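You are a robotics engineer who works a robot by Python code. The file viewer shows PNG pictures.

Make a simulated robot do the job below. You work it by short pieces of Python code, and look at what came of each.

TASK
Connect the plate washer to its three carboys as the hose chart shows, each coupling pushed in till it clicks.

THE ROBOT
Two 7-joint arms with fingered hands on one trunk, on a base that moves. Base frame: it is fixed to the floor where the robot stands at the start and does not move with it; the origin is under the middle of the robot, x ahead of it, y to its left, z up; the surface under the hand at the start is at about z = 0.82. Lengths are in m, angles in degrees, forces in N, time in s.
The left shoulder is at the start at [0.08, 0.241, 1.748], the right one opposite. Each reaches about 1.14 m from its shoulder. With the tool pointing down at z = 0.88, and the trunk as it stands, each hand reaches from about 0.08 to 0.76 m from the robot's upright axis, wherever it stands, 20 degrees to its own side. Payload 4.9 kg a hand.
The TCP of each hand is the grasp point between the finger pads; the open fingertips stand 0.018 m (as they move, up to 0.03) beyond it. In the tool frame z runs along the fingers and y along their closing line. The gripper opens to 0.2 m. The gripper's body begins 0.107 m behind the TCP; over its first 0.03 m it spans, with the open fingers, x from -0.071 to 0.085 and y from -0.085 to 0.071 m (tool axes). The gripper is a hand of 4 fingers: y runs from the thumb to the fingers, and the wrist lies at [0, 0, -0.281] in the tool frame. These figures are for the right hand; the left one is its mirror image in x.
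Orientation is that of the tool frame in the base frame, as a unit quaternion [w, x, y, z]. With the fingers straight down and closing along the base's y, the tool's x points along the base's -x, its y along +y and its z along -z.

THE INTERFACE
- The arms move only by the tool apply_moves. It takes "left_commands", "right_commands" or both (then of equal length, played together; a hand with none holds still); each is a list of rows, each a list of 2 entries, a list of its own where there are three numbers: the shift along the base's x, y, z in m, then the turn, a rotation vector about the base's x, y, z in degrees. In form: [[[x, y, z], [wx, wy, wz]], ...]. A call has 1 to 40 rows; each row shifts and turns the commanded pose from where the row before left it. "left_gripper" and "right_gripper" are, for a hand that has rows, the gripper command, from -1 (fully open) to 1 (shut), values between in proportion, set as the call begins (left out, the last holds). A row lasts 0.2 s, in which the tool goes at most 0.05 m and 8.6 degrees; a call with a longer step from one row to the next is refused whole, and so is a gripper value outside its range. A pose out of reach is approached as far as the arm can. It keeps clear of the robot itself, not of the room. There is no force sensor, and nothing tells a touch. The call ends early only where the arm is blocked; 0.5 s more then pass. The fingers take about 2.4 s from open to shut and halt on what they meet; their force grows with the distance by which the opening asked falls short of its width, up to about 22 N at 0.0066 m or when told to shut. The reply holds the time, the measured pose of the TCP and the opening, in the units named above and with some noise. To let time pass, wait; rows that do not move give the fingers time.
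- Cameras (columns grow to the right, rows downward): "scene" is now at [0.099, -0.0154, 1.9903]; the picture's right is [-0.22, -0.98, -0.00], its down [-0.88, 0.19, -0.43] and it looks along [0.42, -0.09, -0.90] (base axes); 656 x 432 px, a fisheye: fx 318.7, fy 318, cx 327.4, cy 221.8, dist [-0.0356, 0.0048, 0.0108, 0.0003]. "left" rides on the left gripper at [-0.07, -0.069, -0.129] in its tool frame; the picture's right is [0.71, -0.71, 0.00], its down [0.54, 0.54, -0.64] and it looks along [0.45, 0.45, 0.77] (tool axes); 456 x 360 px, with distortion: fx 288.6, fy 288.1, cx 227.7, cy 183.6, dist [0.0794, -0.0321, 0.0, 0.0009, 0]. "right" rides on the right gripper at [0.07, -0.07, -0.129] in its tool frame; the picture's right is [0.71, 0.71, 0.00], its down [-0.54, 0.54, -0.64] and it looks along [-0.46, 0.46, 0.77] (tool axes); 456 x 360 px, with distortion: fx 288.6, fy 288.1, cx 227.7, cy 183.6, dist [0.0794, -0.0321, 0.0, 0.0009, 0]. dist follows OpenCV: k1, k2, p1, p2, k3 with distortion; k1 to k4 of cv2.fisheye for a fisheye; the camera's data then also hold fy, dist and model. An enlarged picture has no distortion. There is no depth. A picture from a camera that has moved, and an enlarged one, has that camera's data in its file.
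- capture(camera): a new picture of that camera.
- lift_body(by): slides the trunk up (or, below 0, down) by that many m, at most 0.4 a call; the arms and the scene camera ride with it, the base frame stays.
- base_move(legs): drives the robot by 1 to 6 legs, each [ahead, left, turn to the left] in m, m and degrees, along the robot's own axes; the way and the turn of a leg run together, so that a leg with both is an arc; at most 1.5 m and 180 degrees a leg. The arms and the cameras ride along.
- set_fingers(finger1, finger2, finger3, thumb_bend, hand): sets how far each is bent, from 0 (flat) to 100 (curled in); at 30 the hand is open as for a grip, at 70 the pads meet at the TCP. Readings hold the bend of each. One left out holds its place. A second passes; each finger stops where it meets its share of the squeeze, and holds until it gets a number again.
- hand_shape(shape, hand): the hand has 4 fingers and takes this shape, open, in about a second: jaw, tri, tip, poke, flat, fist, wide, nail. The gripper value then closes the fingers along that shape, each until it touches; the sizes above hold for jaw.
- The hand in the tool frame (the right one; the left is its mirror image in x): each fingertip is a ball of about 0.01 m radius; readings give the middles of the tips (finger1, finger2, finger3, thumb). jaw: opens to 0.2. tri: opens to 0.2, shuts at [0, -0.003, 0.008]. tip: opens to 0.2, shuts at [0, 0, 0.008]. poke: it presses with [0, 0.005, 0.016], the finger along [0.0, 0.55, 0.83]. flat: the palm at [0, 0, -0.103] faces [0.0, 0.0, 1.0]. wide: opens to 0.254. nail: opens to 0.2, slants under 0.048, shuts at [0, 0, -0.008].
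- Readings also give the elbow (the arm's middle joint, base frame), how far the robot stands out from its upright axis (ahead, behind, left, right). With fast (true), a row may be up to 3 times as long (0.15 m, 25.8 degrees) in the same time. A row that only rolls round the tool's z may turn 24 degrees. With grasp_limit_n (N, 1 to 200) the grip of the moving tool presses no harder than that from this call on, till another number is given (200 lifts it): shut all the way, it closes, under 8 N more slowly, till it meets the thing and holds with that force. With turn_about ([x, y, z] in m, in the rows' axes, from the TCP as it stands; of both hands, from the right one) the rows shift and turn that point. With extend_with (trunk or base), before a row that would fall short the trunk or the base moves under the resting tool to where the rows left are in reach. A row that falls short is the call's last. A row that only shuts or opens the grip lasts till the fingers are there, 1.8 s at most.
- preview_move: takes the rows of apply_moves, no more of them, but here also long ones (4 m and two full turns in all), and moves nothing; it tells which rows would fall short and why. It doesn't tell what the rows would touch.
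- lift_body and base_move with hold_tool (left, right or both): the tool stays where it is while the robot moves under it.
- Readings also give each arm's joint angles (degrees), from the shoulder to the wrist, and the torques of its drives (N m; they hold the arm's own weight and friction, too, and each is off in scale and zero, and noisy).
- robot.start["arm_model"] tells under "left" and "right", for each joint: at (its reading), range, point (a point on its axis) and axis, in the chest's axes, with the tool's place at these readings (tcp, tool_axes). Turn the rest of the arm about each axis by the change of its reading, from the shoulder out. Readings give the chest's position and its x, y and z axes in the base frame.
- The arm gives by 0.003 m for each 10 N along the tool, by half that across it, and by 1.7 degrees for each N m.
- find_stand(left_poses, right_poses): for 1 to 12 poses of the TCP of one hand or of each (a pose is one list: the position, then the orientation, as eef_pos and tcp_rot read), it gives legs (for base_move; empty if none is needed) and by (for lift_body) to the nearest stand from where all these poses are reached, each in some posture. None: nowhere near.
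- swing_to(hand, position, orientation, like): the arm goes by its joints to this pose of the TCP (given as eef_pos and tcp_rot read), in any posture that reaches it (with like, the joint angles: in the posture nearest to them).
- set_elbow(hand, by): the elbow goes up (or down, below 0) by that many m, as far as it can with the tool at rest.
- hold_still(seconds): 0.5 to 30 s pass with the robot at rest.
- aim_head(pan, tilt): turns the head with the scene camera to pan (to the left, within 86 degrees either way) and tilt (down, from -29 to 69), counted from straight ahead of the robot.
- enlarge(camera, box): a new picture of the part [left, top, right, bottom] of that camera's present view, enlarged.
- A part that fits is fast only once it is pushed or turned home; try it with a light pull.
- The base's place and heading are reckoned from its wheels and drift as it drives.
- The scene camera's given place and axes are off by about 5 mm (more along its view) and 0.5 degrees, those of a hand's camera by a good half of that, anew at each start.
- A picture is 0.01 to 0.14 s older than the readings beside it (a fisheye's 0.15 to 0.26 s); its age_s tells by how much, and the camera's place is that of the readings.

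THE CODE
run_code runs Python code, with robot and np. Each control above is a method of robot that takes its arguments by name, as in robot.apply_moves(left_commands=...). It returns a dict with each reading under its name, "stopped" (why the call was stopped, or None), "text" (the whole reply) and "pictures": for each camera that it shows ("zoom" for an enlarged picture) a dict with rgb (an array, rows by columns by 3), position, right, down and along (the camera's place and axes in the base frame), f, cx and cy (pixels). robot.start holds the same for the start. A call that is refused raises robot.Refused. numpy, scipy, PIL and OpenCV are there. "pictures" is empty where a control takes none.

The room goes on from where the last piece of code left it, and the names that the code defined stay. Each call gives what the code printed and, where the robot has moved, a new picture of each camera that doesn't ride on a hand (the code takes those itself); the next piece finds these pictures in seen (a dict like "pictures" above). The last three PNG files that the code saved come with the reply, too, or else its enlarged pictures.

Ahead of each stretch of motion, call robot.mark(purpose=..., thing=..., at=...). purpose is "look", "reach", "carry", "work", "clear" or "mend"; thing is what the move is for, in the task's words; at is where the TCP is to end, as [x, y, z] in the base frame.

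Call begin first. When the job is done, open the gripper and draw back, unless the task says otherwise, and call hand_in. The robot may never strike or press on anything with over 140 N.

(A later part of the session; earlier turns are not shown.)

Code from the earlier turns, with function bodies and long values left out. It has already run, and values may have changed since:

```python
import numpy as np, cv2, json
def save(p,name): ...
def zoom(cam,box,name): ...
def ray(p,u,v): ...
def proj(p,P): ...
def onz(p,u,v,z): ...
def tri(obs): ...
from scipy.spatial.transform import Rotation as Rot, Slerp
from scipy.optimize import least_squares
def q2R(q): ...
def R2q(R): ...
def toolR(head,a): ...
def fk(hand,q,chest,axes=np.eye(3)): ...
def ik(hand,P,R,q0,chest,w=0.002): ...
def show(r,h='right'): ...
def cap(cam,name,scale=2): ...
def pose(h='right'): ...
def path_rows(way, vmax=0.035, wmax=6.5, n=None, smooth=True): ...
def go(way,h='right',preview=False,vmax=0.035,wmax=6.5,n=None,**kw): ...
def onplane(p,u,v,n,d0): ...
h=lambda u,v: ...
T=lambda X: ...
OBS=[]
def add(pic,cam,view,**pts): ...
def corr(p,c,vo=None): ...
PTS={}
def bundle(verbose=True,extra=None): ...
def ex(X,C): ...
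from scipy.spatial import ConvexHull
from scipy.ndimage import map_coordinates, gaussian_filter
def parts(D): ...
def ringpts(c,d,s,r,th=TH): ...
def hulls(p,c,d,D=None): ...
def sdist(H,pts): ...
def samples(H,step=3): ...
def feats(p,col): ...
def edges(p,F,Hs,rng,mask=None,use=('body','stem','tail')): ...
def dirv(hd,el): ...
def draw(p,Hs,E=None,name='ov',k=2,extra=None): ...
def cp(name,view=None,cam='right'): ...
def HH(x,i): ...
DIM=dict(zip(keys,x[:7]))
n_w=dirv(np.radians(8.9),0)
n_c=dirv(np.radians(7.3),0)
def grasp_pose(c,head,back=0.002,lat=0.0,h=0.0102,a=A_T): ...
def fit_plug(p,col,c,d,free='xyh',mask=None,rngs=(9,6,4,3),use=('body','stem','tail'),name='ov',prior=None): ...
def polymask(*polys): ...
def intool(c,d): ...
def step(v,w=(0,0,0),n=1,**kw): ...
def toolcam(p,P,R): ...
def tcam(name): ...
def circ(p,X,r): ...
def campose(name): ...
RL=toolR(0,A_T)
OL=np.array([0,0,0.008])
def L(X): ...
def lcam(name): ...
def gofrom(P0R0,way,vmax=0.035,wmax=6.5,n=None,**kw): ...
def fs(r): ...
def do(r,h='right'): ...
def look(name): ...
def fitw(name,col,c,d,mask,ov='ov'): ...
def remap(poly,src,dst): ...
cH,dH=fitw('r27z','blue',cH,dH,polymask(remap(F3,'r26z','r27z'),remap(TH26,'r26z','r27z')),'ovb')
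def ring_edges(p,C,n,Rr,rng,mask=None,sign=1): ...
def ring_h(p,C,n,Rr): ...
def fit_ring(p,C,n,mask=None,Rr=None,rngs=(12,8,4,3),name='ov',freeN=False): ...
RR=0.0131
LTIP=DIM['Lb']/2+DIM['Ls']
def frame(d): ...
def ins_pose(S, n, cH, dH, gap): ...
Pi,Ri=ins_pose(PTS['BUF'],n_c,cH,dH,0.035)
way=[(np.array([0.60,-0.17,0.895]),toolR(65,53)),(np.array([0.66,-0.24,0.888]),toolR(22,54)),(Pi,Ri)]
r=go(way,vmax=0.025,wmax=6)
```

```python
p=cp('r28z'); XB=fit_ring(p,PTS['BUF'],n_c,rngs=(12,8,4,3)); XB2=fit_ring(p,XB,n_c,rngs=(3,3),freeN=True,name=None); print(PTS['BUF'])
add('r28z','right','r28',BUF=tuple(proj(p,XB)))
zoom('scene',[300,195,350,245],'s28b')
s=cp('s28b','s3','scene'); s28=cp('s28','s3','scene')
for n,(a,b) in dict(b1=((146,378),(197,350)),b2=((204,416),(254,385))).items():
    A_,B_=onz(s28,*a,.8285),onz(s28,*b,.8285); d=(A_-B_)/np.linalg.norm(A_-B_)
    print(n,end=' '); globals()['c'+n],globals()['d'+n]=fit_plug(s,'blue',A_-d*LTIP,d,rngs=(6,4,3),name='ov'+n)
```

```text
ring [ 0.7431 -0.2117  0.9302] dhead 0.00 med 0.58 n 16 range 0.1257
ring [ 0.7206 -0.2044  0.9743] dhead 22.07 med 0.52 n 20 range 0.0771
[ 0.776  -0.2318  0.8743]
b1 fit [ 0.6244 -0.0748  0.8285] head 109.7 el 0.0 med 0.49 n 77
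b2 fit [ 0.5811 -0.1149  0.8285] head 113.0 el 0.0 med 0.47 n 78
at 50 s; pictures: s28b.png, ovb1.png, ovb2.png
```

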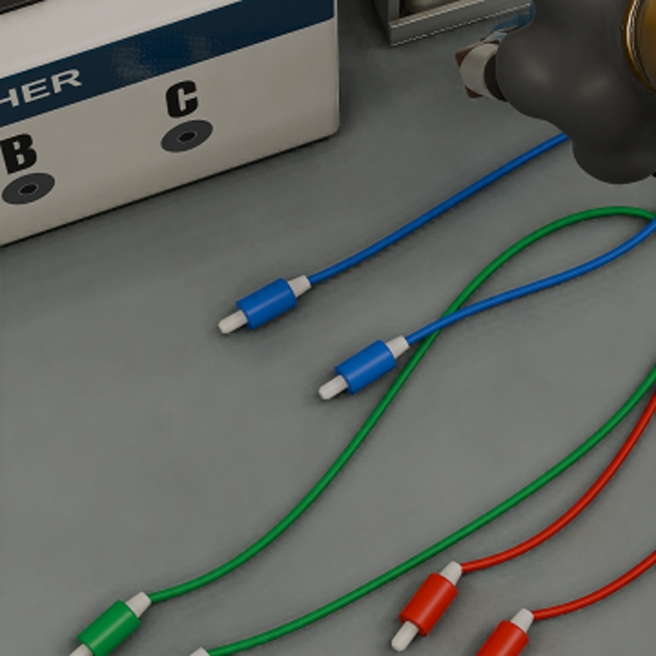

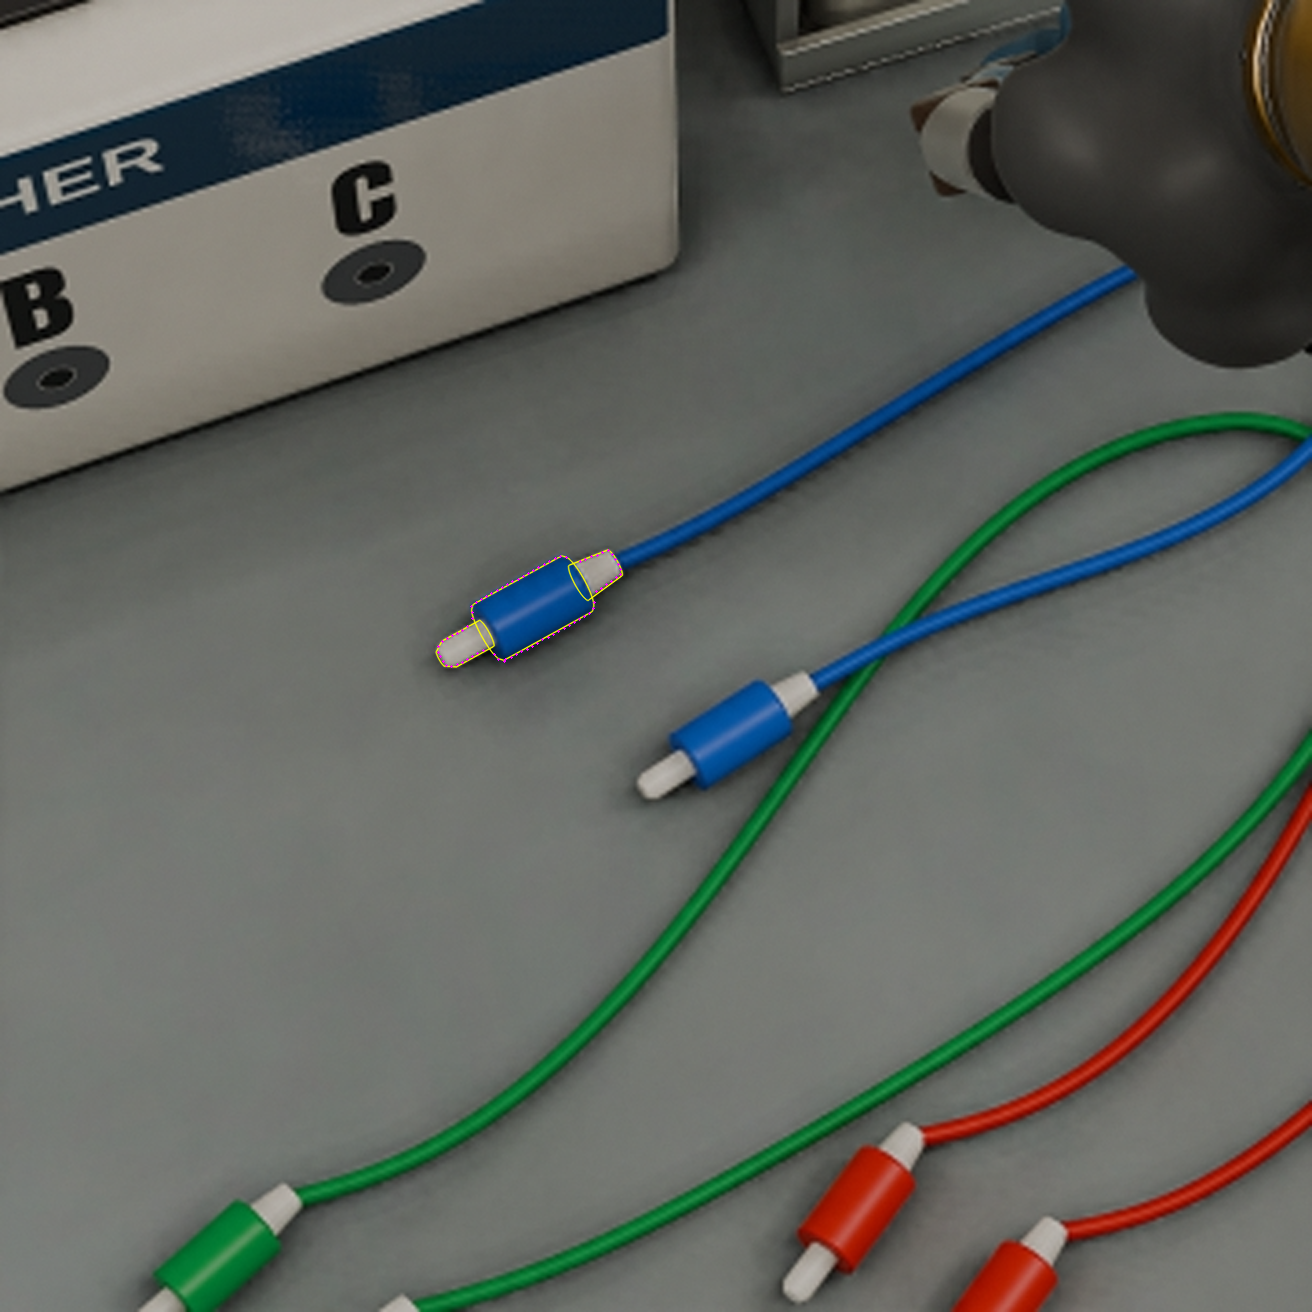

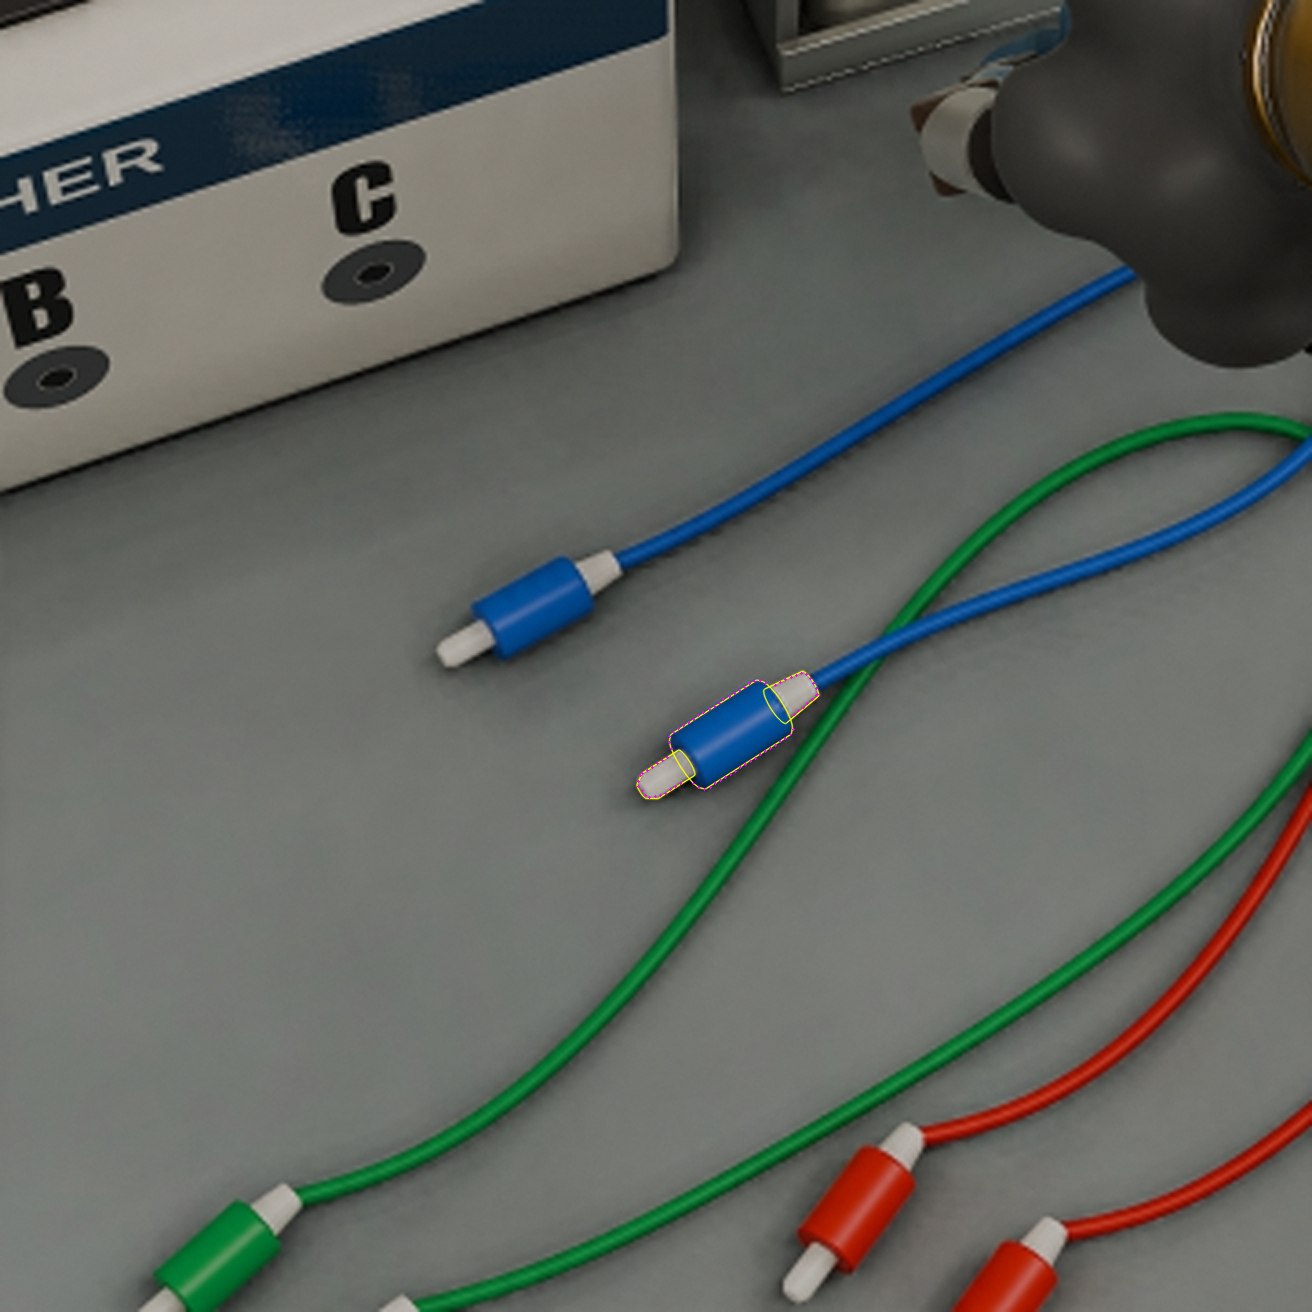

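```python
OBS.pop()
p=cp('r28z'); print(proj(p,PTS['BUF']))
def ring_init(p,u,v,X):
    o,d=ray(p,u,v); return o+d*np.linalg.norm(X-o)
XB=fit_ring(p,ring_init(p,272,85,PTS['BUF']),n_c,rngs=(6,4,3)); XB2=fit_ring(p,XB,n_c,rngs=(3,3),freeN=True,name=None); print(PTS['BUF'])
add('r28z','right','r28',BUF=tuple(proj(p,XB)))
G=np.array([onz(s,u,v,.8238) for u,v in [(480,275),(445,320),(410,366),(380,412),(340,462),(300,507)]])
print((G-cb2)@frame(db2))
print('b1 in b2 frame',(cb1-cb2)@frame(db2))
```

```text
[288.5851  70.1854]
ring [ 0.7704 -0.2316  0.8751] dhead 0.00 med 0.13 n 143 range 0.1900
ring [ 0.7705 -0.2317  0.8748] dhead -0.30 med 0.12 n 143 range 0.1904
[ 0.776  -0.2318  0.8743]
[[-0.0761 -0.01   -0.0047]
 [-0.0476  0.0001 -0.0047]
 [-0.0193  0.0104 -0.0047]
 [ 0.0066  0.0219 -0.0047]
 [ 0.0371  0.0322 -0.0047]
 [ 0.0656  0.0402 -0.0047]]
b1 in b2 frame [ 0.0199 -0.0555  0.    ]
at 50 s; pictures: ov.png
```

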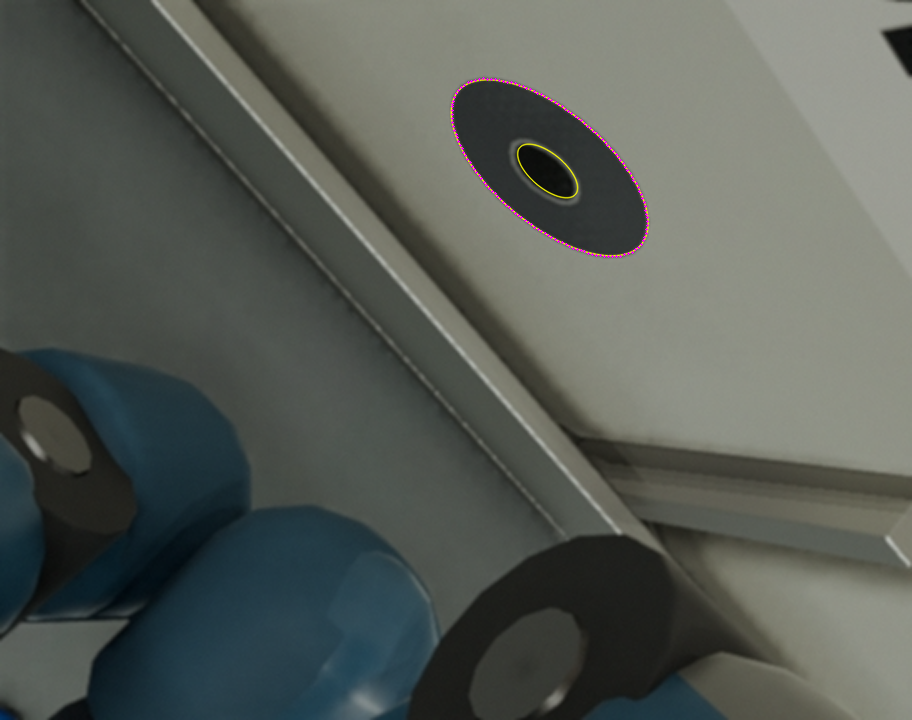

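```python
def hd(d): return float(np.degrees(np.arctan2(d[1],d[0])))
Pv,Rv=grasp_pose(cb2,hd(db2),back=0.0,h=0.045)
robot.mark(purpose='mend',thing='coupling of the blue hose',at=grasp_pose(cb2,hd(db2),back=0,h=0.021)[0].tolist())
r=go([(np.array([0.64,-0.22,0.895]),toolR(40,53)),(np.array([0.595,-0.15,0.89]),toolR(90,52)),(Pv,Rv)],vmax=0.03,wmax=7); show(r)
cap('right','r30'); zoom('right',[150,80,300,230],'r30z'); zoom('scene',[295,190,360,255],'s30')
```

```text
t 54.2 stopped None pos [0.5844, -0.1213, 0.8698] rot [-0.273, 0.521, 0.788, 0.178] bend [100.0, 69.0, 82.0, 70.0] open 0.0551
 tips [[-0.0245, -0.0002, -0.0582], [-0.0021, 0.0128, 0.0077], [0.0134, 0.0001, -0.0158], [0.0002, -0.0099, 0.0074]]
 q [42.2, 31.3, -75.0, 57.0, 71.3, -77.1, -17.1] tau [0.42, 22.66, 5.14, 10.38, 1.12, -0.38, 0.17] chest [0.0073, 0.001, 1.6482]
t 54.2 stopped None pos [0.5844, -0.1213, 0.8698] rot [-0.273, 0.521, 0.788, 0.178] bend [100.0, 69.0, 82.0, 70.0] open 0.0551
 tips [[-0.0245, -0.0002, -0.0582], [-0.0021, 0.0128, 0.0077], [0.0134, 0.0001, -0.0158], [0.0002, -0.0099, 0.0074]]
 q [42.2, 31.3, -75.0, 57.0, 71.3, -77.1, -17.1] tau [0.42, 22.66, 5.14, 10.38, 1.12, -0.38, 0.17] chest [0.0073, 0.001, 1.6482]
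at 54 s; pictures: scene, r30.png, r30z.png, s30.png
```

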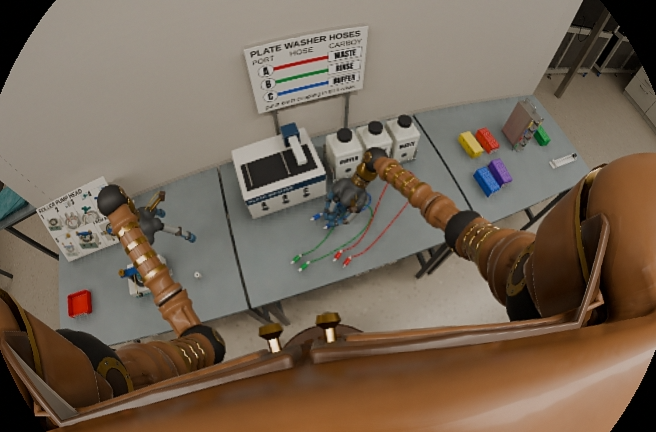

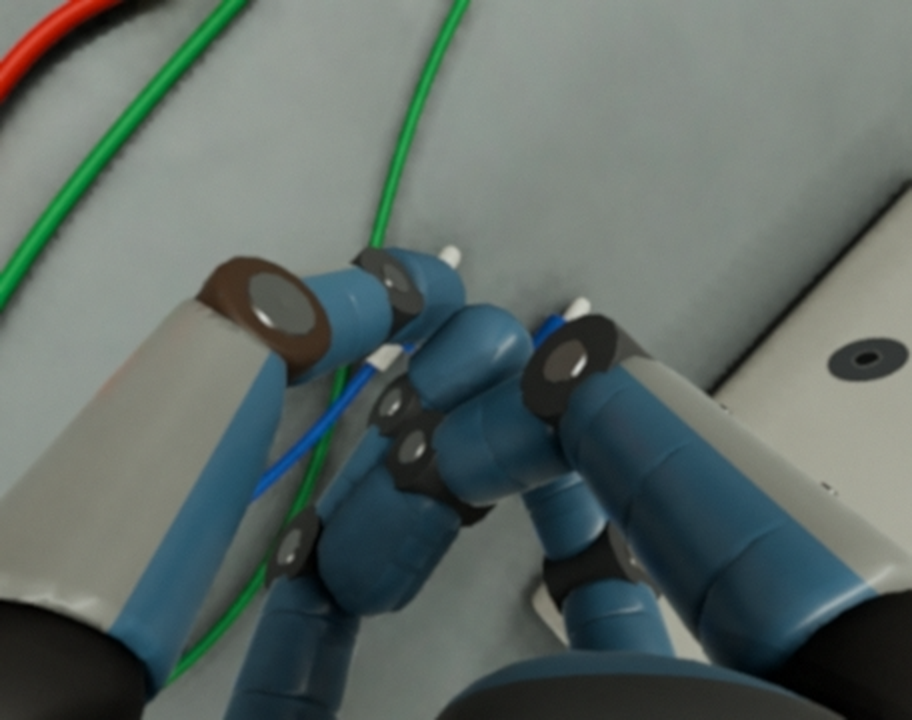

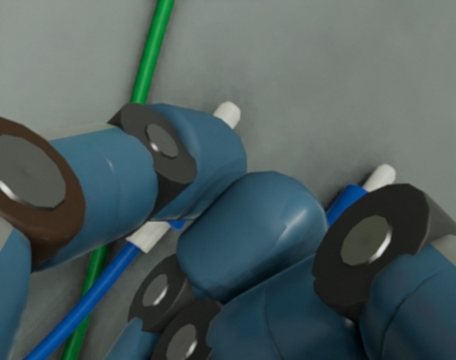

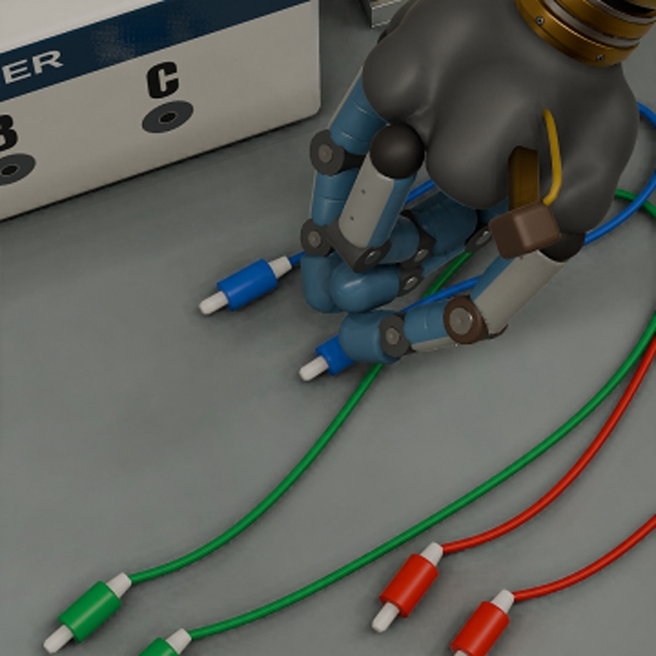

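```python
p=cp('r30z'); A_,B_=onz(p,233,105,.8282),onz(p,136,243,.8282); d=(A_-B_)/np.linalg.norm(A_-B_); c=A_-d*LTIP; print(c,hd(d),np.linalg.norm(A_-B_),campose('r30z')[0])
Pv,Rv=grasp_pose(c,113,back=0.001,lat=-0.0015,h=0.0078+0.0144-0.002)
P,R=campose('r30z')
r=gofrom((P,R),[(Pv,Rv)],vmax=0.008)
zoom('right',[150,80,300,230],'r31z')
Pe=Pv+dirv(np.radians(108),0)*0.048
r=gofrom((Pv,Rv),[(Pe,toolR(110,52))],vmax=0.01)
zoom('right',[150,80,300,230],'r32z'); zoom('scene',[295,190,360,255],'s32')
```

```text
[ 0.5805 -0.1172  0.8282] 112.76052562279817 0.04882573522355198 [ 0.5829 -0.1222  0.869 ]
t 55.6 [100.0, 69.0, 82.0, 70.0] f2 [-0.0018 -0.0128 -0.0011] th [-0.0002  0.0099  0.0006] f3 [-0.0041 -0.0001  0.027 ] TCP [0.5804, -0.1211, 0.8488] tau [-0.26, 24.05, 4.95, 9.91, 1.06, -0.5, 0.19] 
t 57.3 [100.0, 69.0, 82.0, 70.0] f2 [-0.0018 -0.0128 -0.0011] th [-0.0002  0.0099  0.0006] f3 [-0.0041 -0.0001  0.027 ] TCP [0.5664, -0.076, 0.8484] tau [0.7, 20.95, 4.92, 10.24, 1.16, -0.25, 0.19]
at 57 s; pictures: scene, r31z.png, r32z.png, s32.png
```

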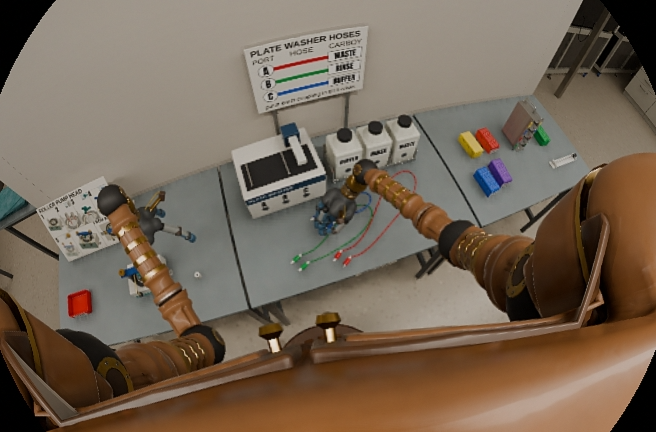

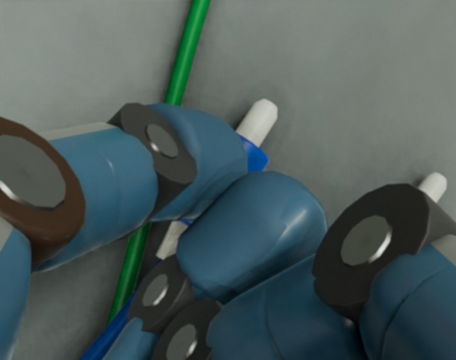

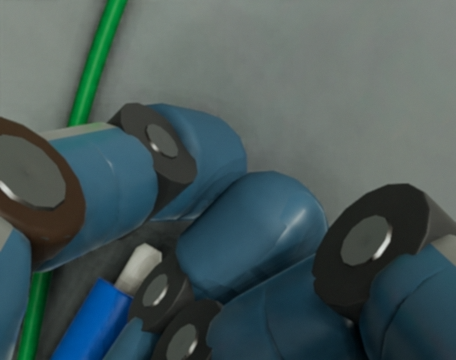

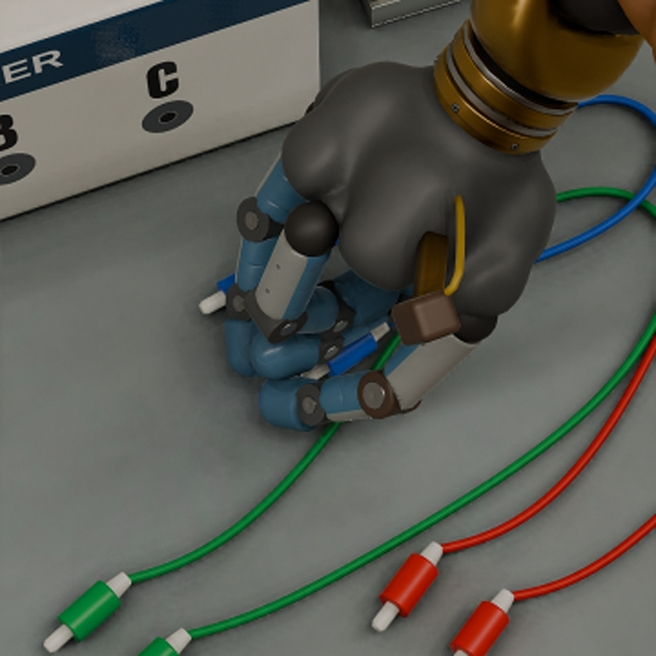

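```python
r=gofrom((Pe,toolR(110,52)),[(Pv+[0,0,0.002]+(Pe-Pv)*0.2,Rv),(Pv+[0,0,0.001],Rv),(Pv+[0,0,-0.004],Rv)],vmax=0.012)
zoom('right',[150,80,300,230],'r33z'); print(campose('r33z')[0],campose('r31z')[0])
```

```text
t 59.2 [100.0, 69.0, 82.0, 72.0] f2 [-0.0018 -0.0128 -0.0011] th [-0.0008  0.0079  0.0019] f3 [-0.0041 -0.0001  0.027 ] TCP [0.5821, -0.1206, 0.8465] tau [0.69, 24.62, 4.48, 7.49, 0.06, 0.3, 0.1] 
[ 0.582  -0.121   0.8442] [ 0.581  -0.1226  0.8463]
at 59 s; pictures: scene, r33z.png
```

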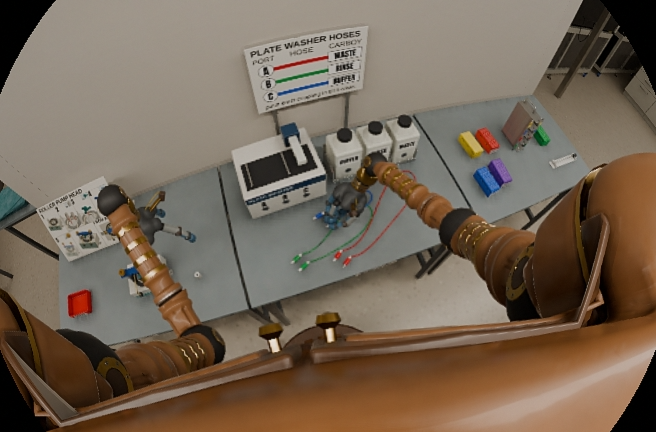

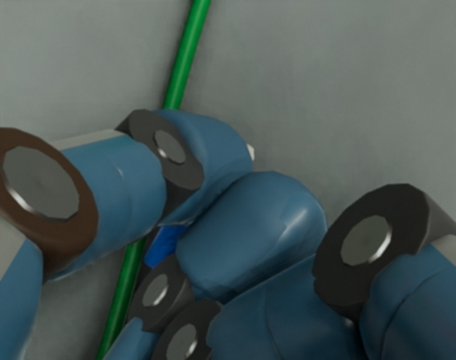

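```python
zoom('scene',[305,190,360,245],'s33'); cap('right','r33')
```

```text
at 59 s; pictures: s33.png, r33.png
```

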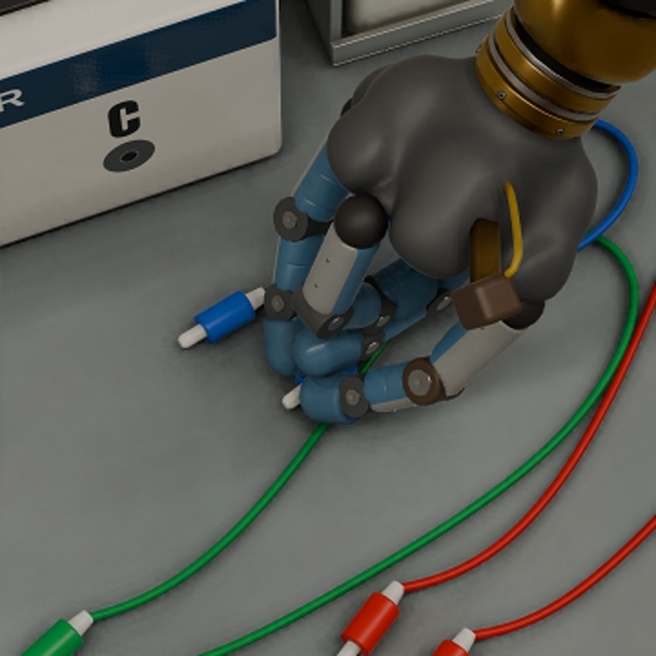

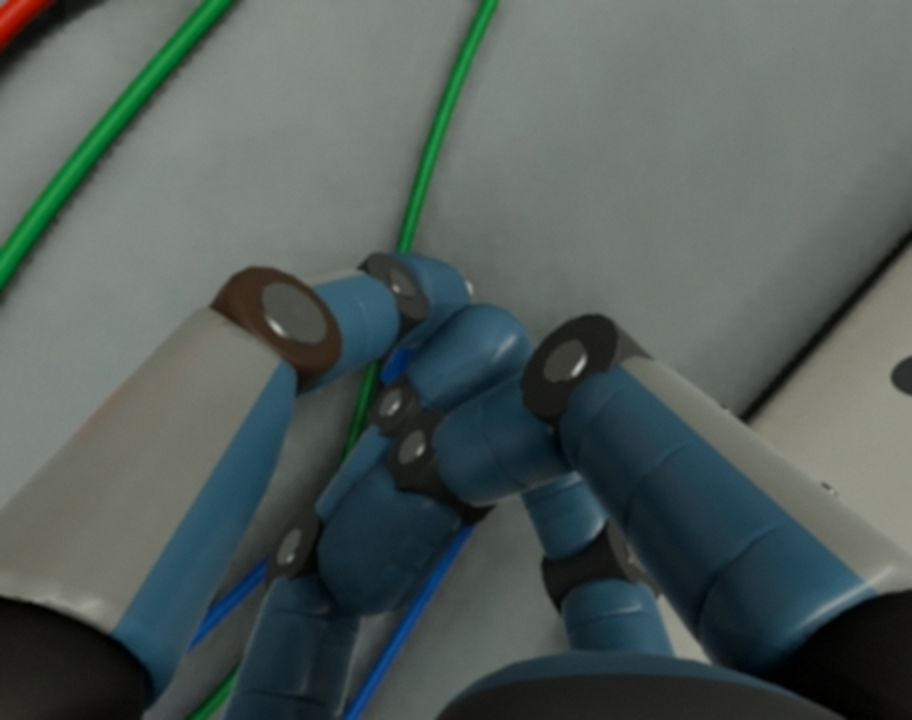

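```python
f=dirv(np.radians(108),0)
r=step(f*0.012+[0,0,-0.0005],n=3)
zoom('right',[150,80,300,230],'r34z'); zoom('scene',[305,190,360,245],'s34')
```

```text
t 60.3 [100.0, 68.0, 82.0, 77.0] f2 [-0.0021 -0.0135 -0.0034] th [-0.0006  0.0063  0.0009] f3 [-0.0041 -0.0001  0.027 ] TCP [0.5796, -0.1116, 0.8452] tau [0.47, 21.0, 3.4, 7.64, 0.21, -0.06, 0.24]
at 61 s; pictures: scene, r34z.png, s34.png
```

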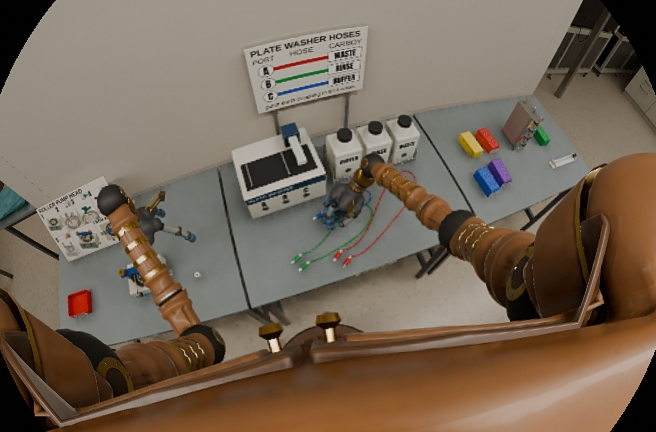

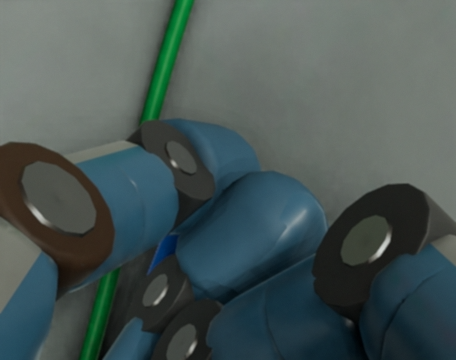

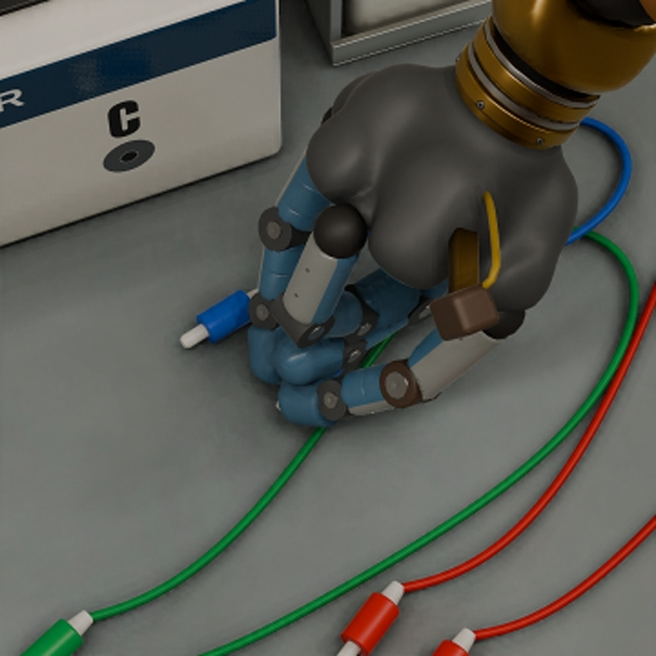

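```python
r=do(robot.set_fingers(finger2=66,thumb_bend=64,hand='right'))
zoom('right',[150,80,300,230],'r35z'); zoom('scene',[305,190,360,245],'s35')
```

```text
t 64.6 [100.0, 65.0, 82.0, 70.0] f2 [-0.0001 -0.0205 -0.0017] th [ 0.0017  0.02   -0.0021] f3 [-0.0041 -0.0001  0.027 ] TCP [0.5792, -0.1118, 0.8434] tau [-0.78, 23.22, 5.05, 9.32, 1.22, -0.37, 0.08]
at 65 s; pictures: scene, r35z.png, s35.png
```

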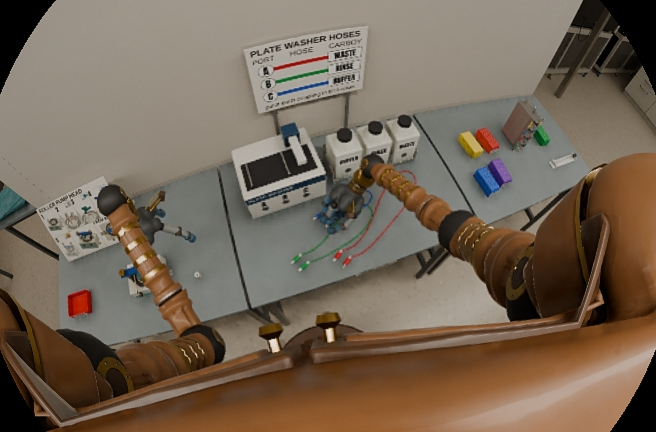

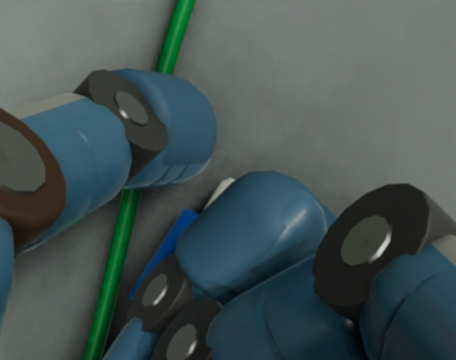

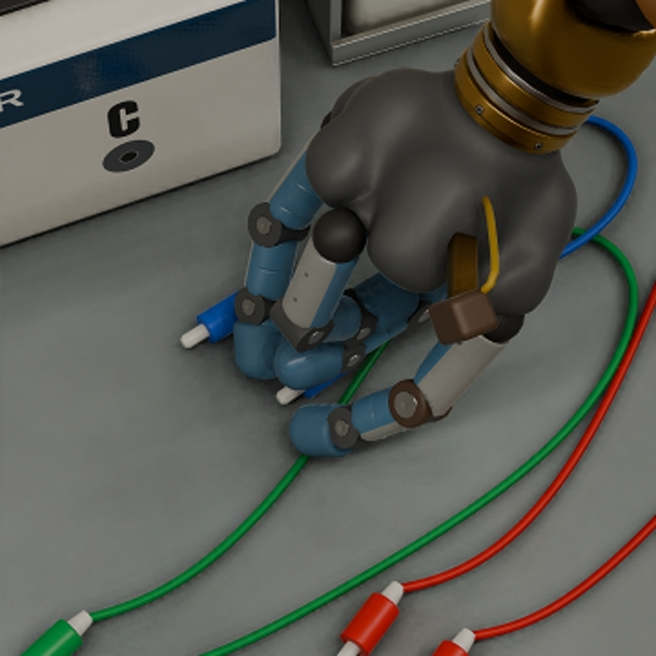

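```python
q=lcam('r35z'); P,R=campose('r35z'); print(P); zl=0.8282-(P[2]-0.0063)
print('tip',onz(q,235,183,zl),'body left edge',onz(q,184,210,zl),onz(q,130,297,zl))
print([onz(q,u,v,zl-0.004).round(4).tolist() for u,v in [(184,0),(165,70),(128,200),(110,285),(93,355)]])
s=cp('s35','s3','scene'); print(onz(s,279,401,.8285),onz(s,183,344,.8285))
```

```text
[ 0.5779 -0.1108  0.8421]
tip [ 0.0035 -0.0026 -0.0076] body left edge [-0.0099  0.0047 -0.0076] [-0.0349  0.0033 -0.0076]
[[0.031, 0.0337, -0.0116], [0.0149, 0.0277, -0.0116], [-0.0157, 0.0166, -0.0116], [-0.0352, 0.0079, -0.0116], [-0.0518, 0.001, -0.0116]]
[ 0.5767 -0.101   0.8285] [ 0.6162 -0.0617  0.8285]
at 65 s; pictures: none, as the robot has not moved
```

```python
def lstep(v,w=(0,0,0),n=1,**kw):
    # step along the hand's level axes (forward, left, up)
    P,R=pose(); W=R@RL.T; f=W[:,0].copy(); f[2]=0; W=frame(f)
    return step(W@np.array(v,float),W@np.array(w,float),n,**kw)
r=lstep([-0.001,-0.003,0.004])
r=do(robot.set_fingers(finger2=67.5,thumb_bend=66.5,hand='right'))
r=lstep([0,0,-0.0085],n=2)
zoom('right',[150,80,300,230],'r36z')
r=do(robot.set_fingers(finger2=75,thumb_bend=75,hand='right'))
zoom('right',[150,80,300,230],'r37z')
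```

```text
t 65.4 [100.0, 66.0, 82.0, 33.0] f2 [ 0.0003 -0.0203  0.0005] th [ 0.0036  0.0323 -0.0045] f3 [-0.0041 -0.0001  0.027 ] TCP [0.5816, -0.1098, 0.8473] tau [-0.03, 23.36, 4.92, 9.36, 1.25, -0.37, 0.11] 
t 66.7 [100.0, 67.0, 82.0, 69.0] f2 [ 0.0007 -0.0175  0.0001] th [-0.0008  0.0191  0.0004] f3 [-0.0041 -0.0001  0.027 ] TCP [0.5819, -0.1095, 0.8472] tau [-0.47, 23.21, 4.85, 9.53, 1.18, -0.41, 0.16] 
t 67.6 [100.0, 67.0, 82.0, 70.0] f2 [ 0.0007 -0.0175  0.0001] th [-0.0036  0.015   0.0036] f3 [-0.0041 -0.0001  0.027 ] TCP [0.5818, -0.1106, 0.8393] tau [0.34, 23.01, 4.6, 9.41, 1.06, -0.45, 0.18] 
t 69.1 [100.0, 70.0, 83.0, 70.0] f2 [-0.0001 -0.0119  0.0024] th [-0.0064  0.0015  0.0078] f3 [-0.0041 -0.0014  0.027 ] TCP [0.5812, -0.1099, 0.8406] tau [0.86, 23.79, 4.67, 9.05, 0.59, 0.02, 0.23]
at 69 s; pictures: scene, r36z.png, r37z.png
```

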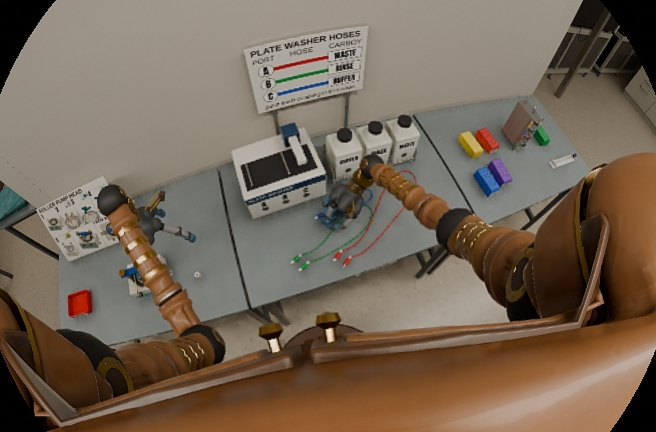

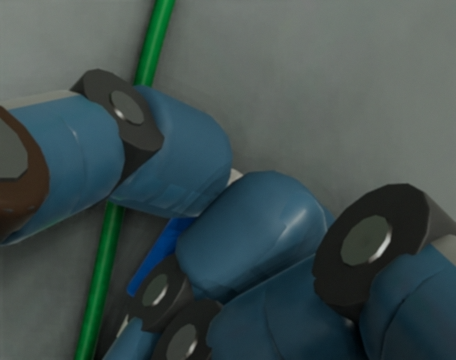

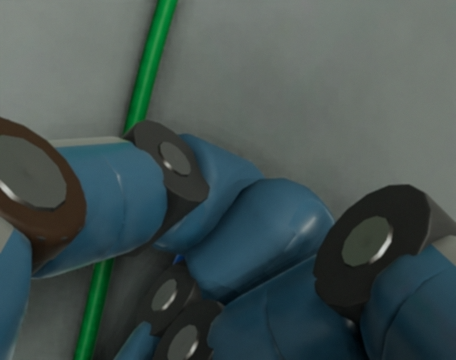

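```python
r=do(robot.set_fingers(finger2=66,thumb_bend=58,hand='right'))
# finger 2's middle knuckle from an earlier scene picture
P,R=campose('r21z'); s=cp('s21','s3','scene'); X=onplane(s,266,170,R[:,0],R[:,0]@P+0.0125); print('f2 PIP',R.T@(X-P))
X=onplane(s,423,347,R[:,0],R[:,0]@P+0.0125); print('thumb PIP',R.T@(X-P))
def wash_clear(X,r=0):
    v=(np.array(X)-PTS['C'])@frame(n_w); d=np.array([max(-v[0],0),max(-0.080-v[1],0)+max(v[1]-0.222,0),max(v[2]-0.102,0)]); return np.linalg.norm(d)-r if d.any() else -min(v[0],v[1]+.08)-r
cb1=np.array([0.625,-0.087,0.8282]); 
for h_ in (85,90,100):
    R_=toolR(h_,52); tip=cb1+np.array([0.941,0.337,0])*0.0195-dirv(np.radians(110),0)*0.006+[0,0,0.003]; P_=tip-R_@[0,0.020,0.008]
    print(h_,P_,[round(wash_clear(P_+R_@np.array(v),rr_),4) for v,rr_ in [([0,.068,-.052],.013),([0,.052,-.12],.02),([.037,.037,-.13],.022),([-.037,.037,-.13],.022)]])
```

```text
t 71.2 [100.0, 66.0, 82.0, 68.0] f2 [-0.     -0.0193  0.0004] th [-0.0029  0.0166  0.0037] f3 [-0.0045  0.0002  0.0273] TCP [0.5809, -0.1099, 0.8401] tau [0.16, 23.35, 4.96, 9.58, 1.13, -0.45, 0.14] 
f2 PIP [ 0.0125  0.0638 -0.0466]
thumb PIP [ 0.0125 -0.0539 -0.049 ]
85 [ 0.625  -0.0892  0.8375] [np.float64(0.0075), np.float64(0.0341), np.float64(0.0331), np.float64(0.0689)]
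90 [ 0.6254 -0.091   0.8375] [np.float64(0.0035), np.float64(0.0272), np.float64(0.0281), np.float64(0.0618)]
100 [ 0.6266 -0.0944  0.8375] [np.float64(-0.0035), np.float64(0.0133), np.float64(0.0181), np.float64(0.0478)]
at 71 s; pictures: scene
```

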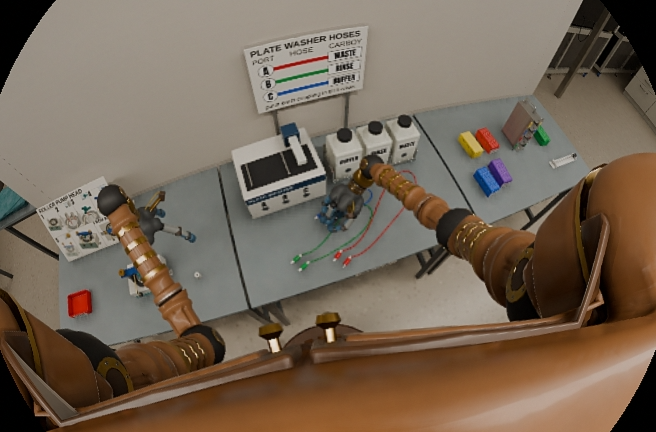

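```python
R_=toolR(82,52); tip=cb1+np.array([0.941,0.337,0])*0.0195-dirv(np.radians(110),0)*0.006+[0,0,0.003]; P_=tip-R_@[0,0.020,0.008]
robot.mark(purpose='mend',thing='other coupling of the blue hose',at=P_.tolist())
P,R=pose()
r=go([(P+[0.003,0,0.028],toolR(106,52)),(P_+[-0.004,0,0.032],R_)],vmax=0.02,wmax=6)
cap('right','r38'); zoom('right',[150,80,300,230],'r38z'); zoom('scene',[295,180,360,245],'s38')
```

```text
t 73.2 stopped None pos [0.6219, -0.0887, 0.8683] rot [-0.215, 0.713, 0.621, 0.244] bend [100.0, 66.0, 82.0, 57.0] open 0.06
 tips [[-0.0245, -0.0002, -0.0582], [0.0002, 0.0193, 0.0077], [0.0133, -0.0002, -0.0163], [-0.0003, -0.0357, 0.0032]]
 q [51.9, 20.8, -73.9, 68.5, 59.4, -64.2, 9.4] tau [0.12, 16.04, 3.33, 12.27, 1.12, 0.15, 0.11] chest [0.0052, 0.0013, 1.6489]
at 73 s; pictures: scene, r38.png, r38z.png, s38.png
```

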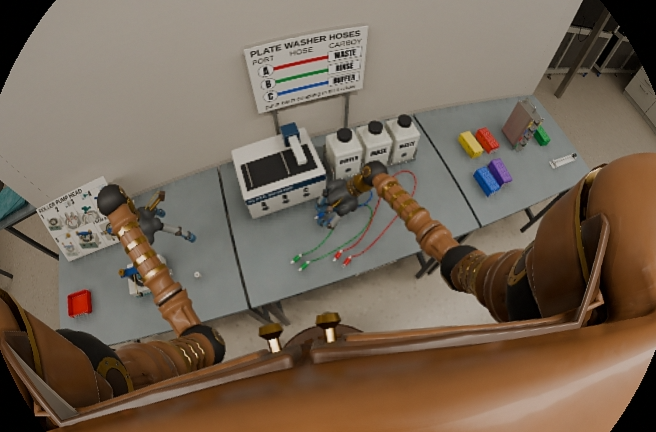

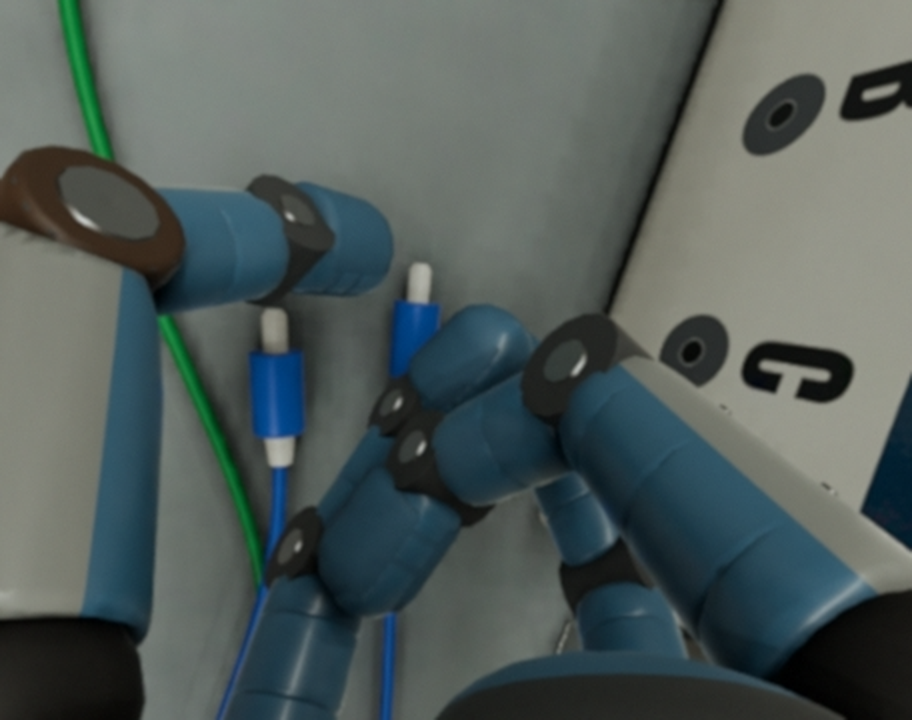

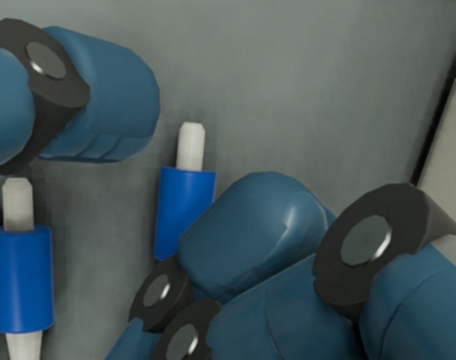

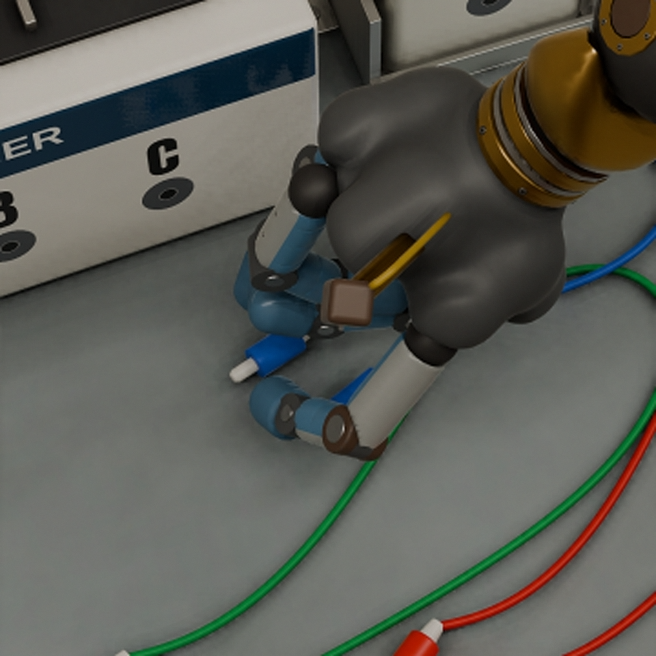

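```python
zoom('right',[90,120,230,260],'r38y'); zoom('right',[310,20,440,150],'r38B'); zoom('right',[300,130,400,230],'r38C')
p=cp('r38z'); pf=cp('r38')
def plug_from(p,tip,tail,z=.8282):
    A_,B_=onz(p,*tip,z),onz(p,*tail,z); d=(A_-B_)/np.linalg.norm(A_-B_); return A_-d*LTIP,d
c,d=plug_from(p,(193,124),(182,260))
cb1,db1=fit_plug(p,'blue',c,d,mask=polymask([(176,250),(215,200),(250,174),(290,175),(325,205),(200,330),(140,330),(150,262)]),use=('body','stem'),name='ova')
c,d=plug_from(pf,h(274,309),h(280,466))
cb2,db2=fit_plug(cp('r38y'),'blue',c,d,name='ovb')
G=np.array([onz(pf,*h(u,v),.8238) for u,v in [(70,0),(100,150),(168,325),(205,415),(237,500),(258,575)]])
print((G-cb2)@frame(db2)); print('b1 in b2 frame',(cb1-cb2)@frame(db2))
q=cp('r38B'); XB_=fit_ring(q,ring_init(q,*proj(q,ring_init(pf,*h(782,114),PTS['B'])),PTS['B']),n_w,rngs=(8,4,3),name='ovc'); print(PTS['B'])
```

```text
fit [ 0.6266 -0.0923  0.8282] head 112.9 el 0.0 med 0.28 n 84
fit [ 0.5939 -0.1274  0.8282] head 119.5 el 0.0 med 0.62 n 150
[[ 0.1031  0.0432 -0.0044]
 [ 0.0684  0.0405 -0.0044]
 [ 0.0218  0.0287 -0.0044]
 [-0.0062  0.0208 -0.0044]
 [-0.0352  0.0131 -0.0044]
 [-0.0625  0.0079 -0.0044]]
b1 in b2 frame [ 0.0144 -0.0457  0.    ]
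ring [0.685  0.0244 0.875 ] dhead 0.00 med 0.13 n 170 range 0.2316
[0.6867 0.0261 0.8735]
at 73 s; pictures: ova.png, ovb.png, ovc.png
```

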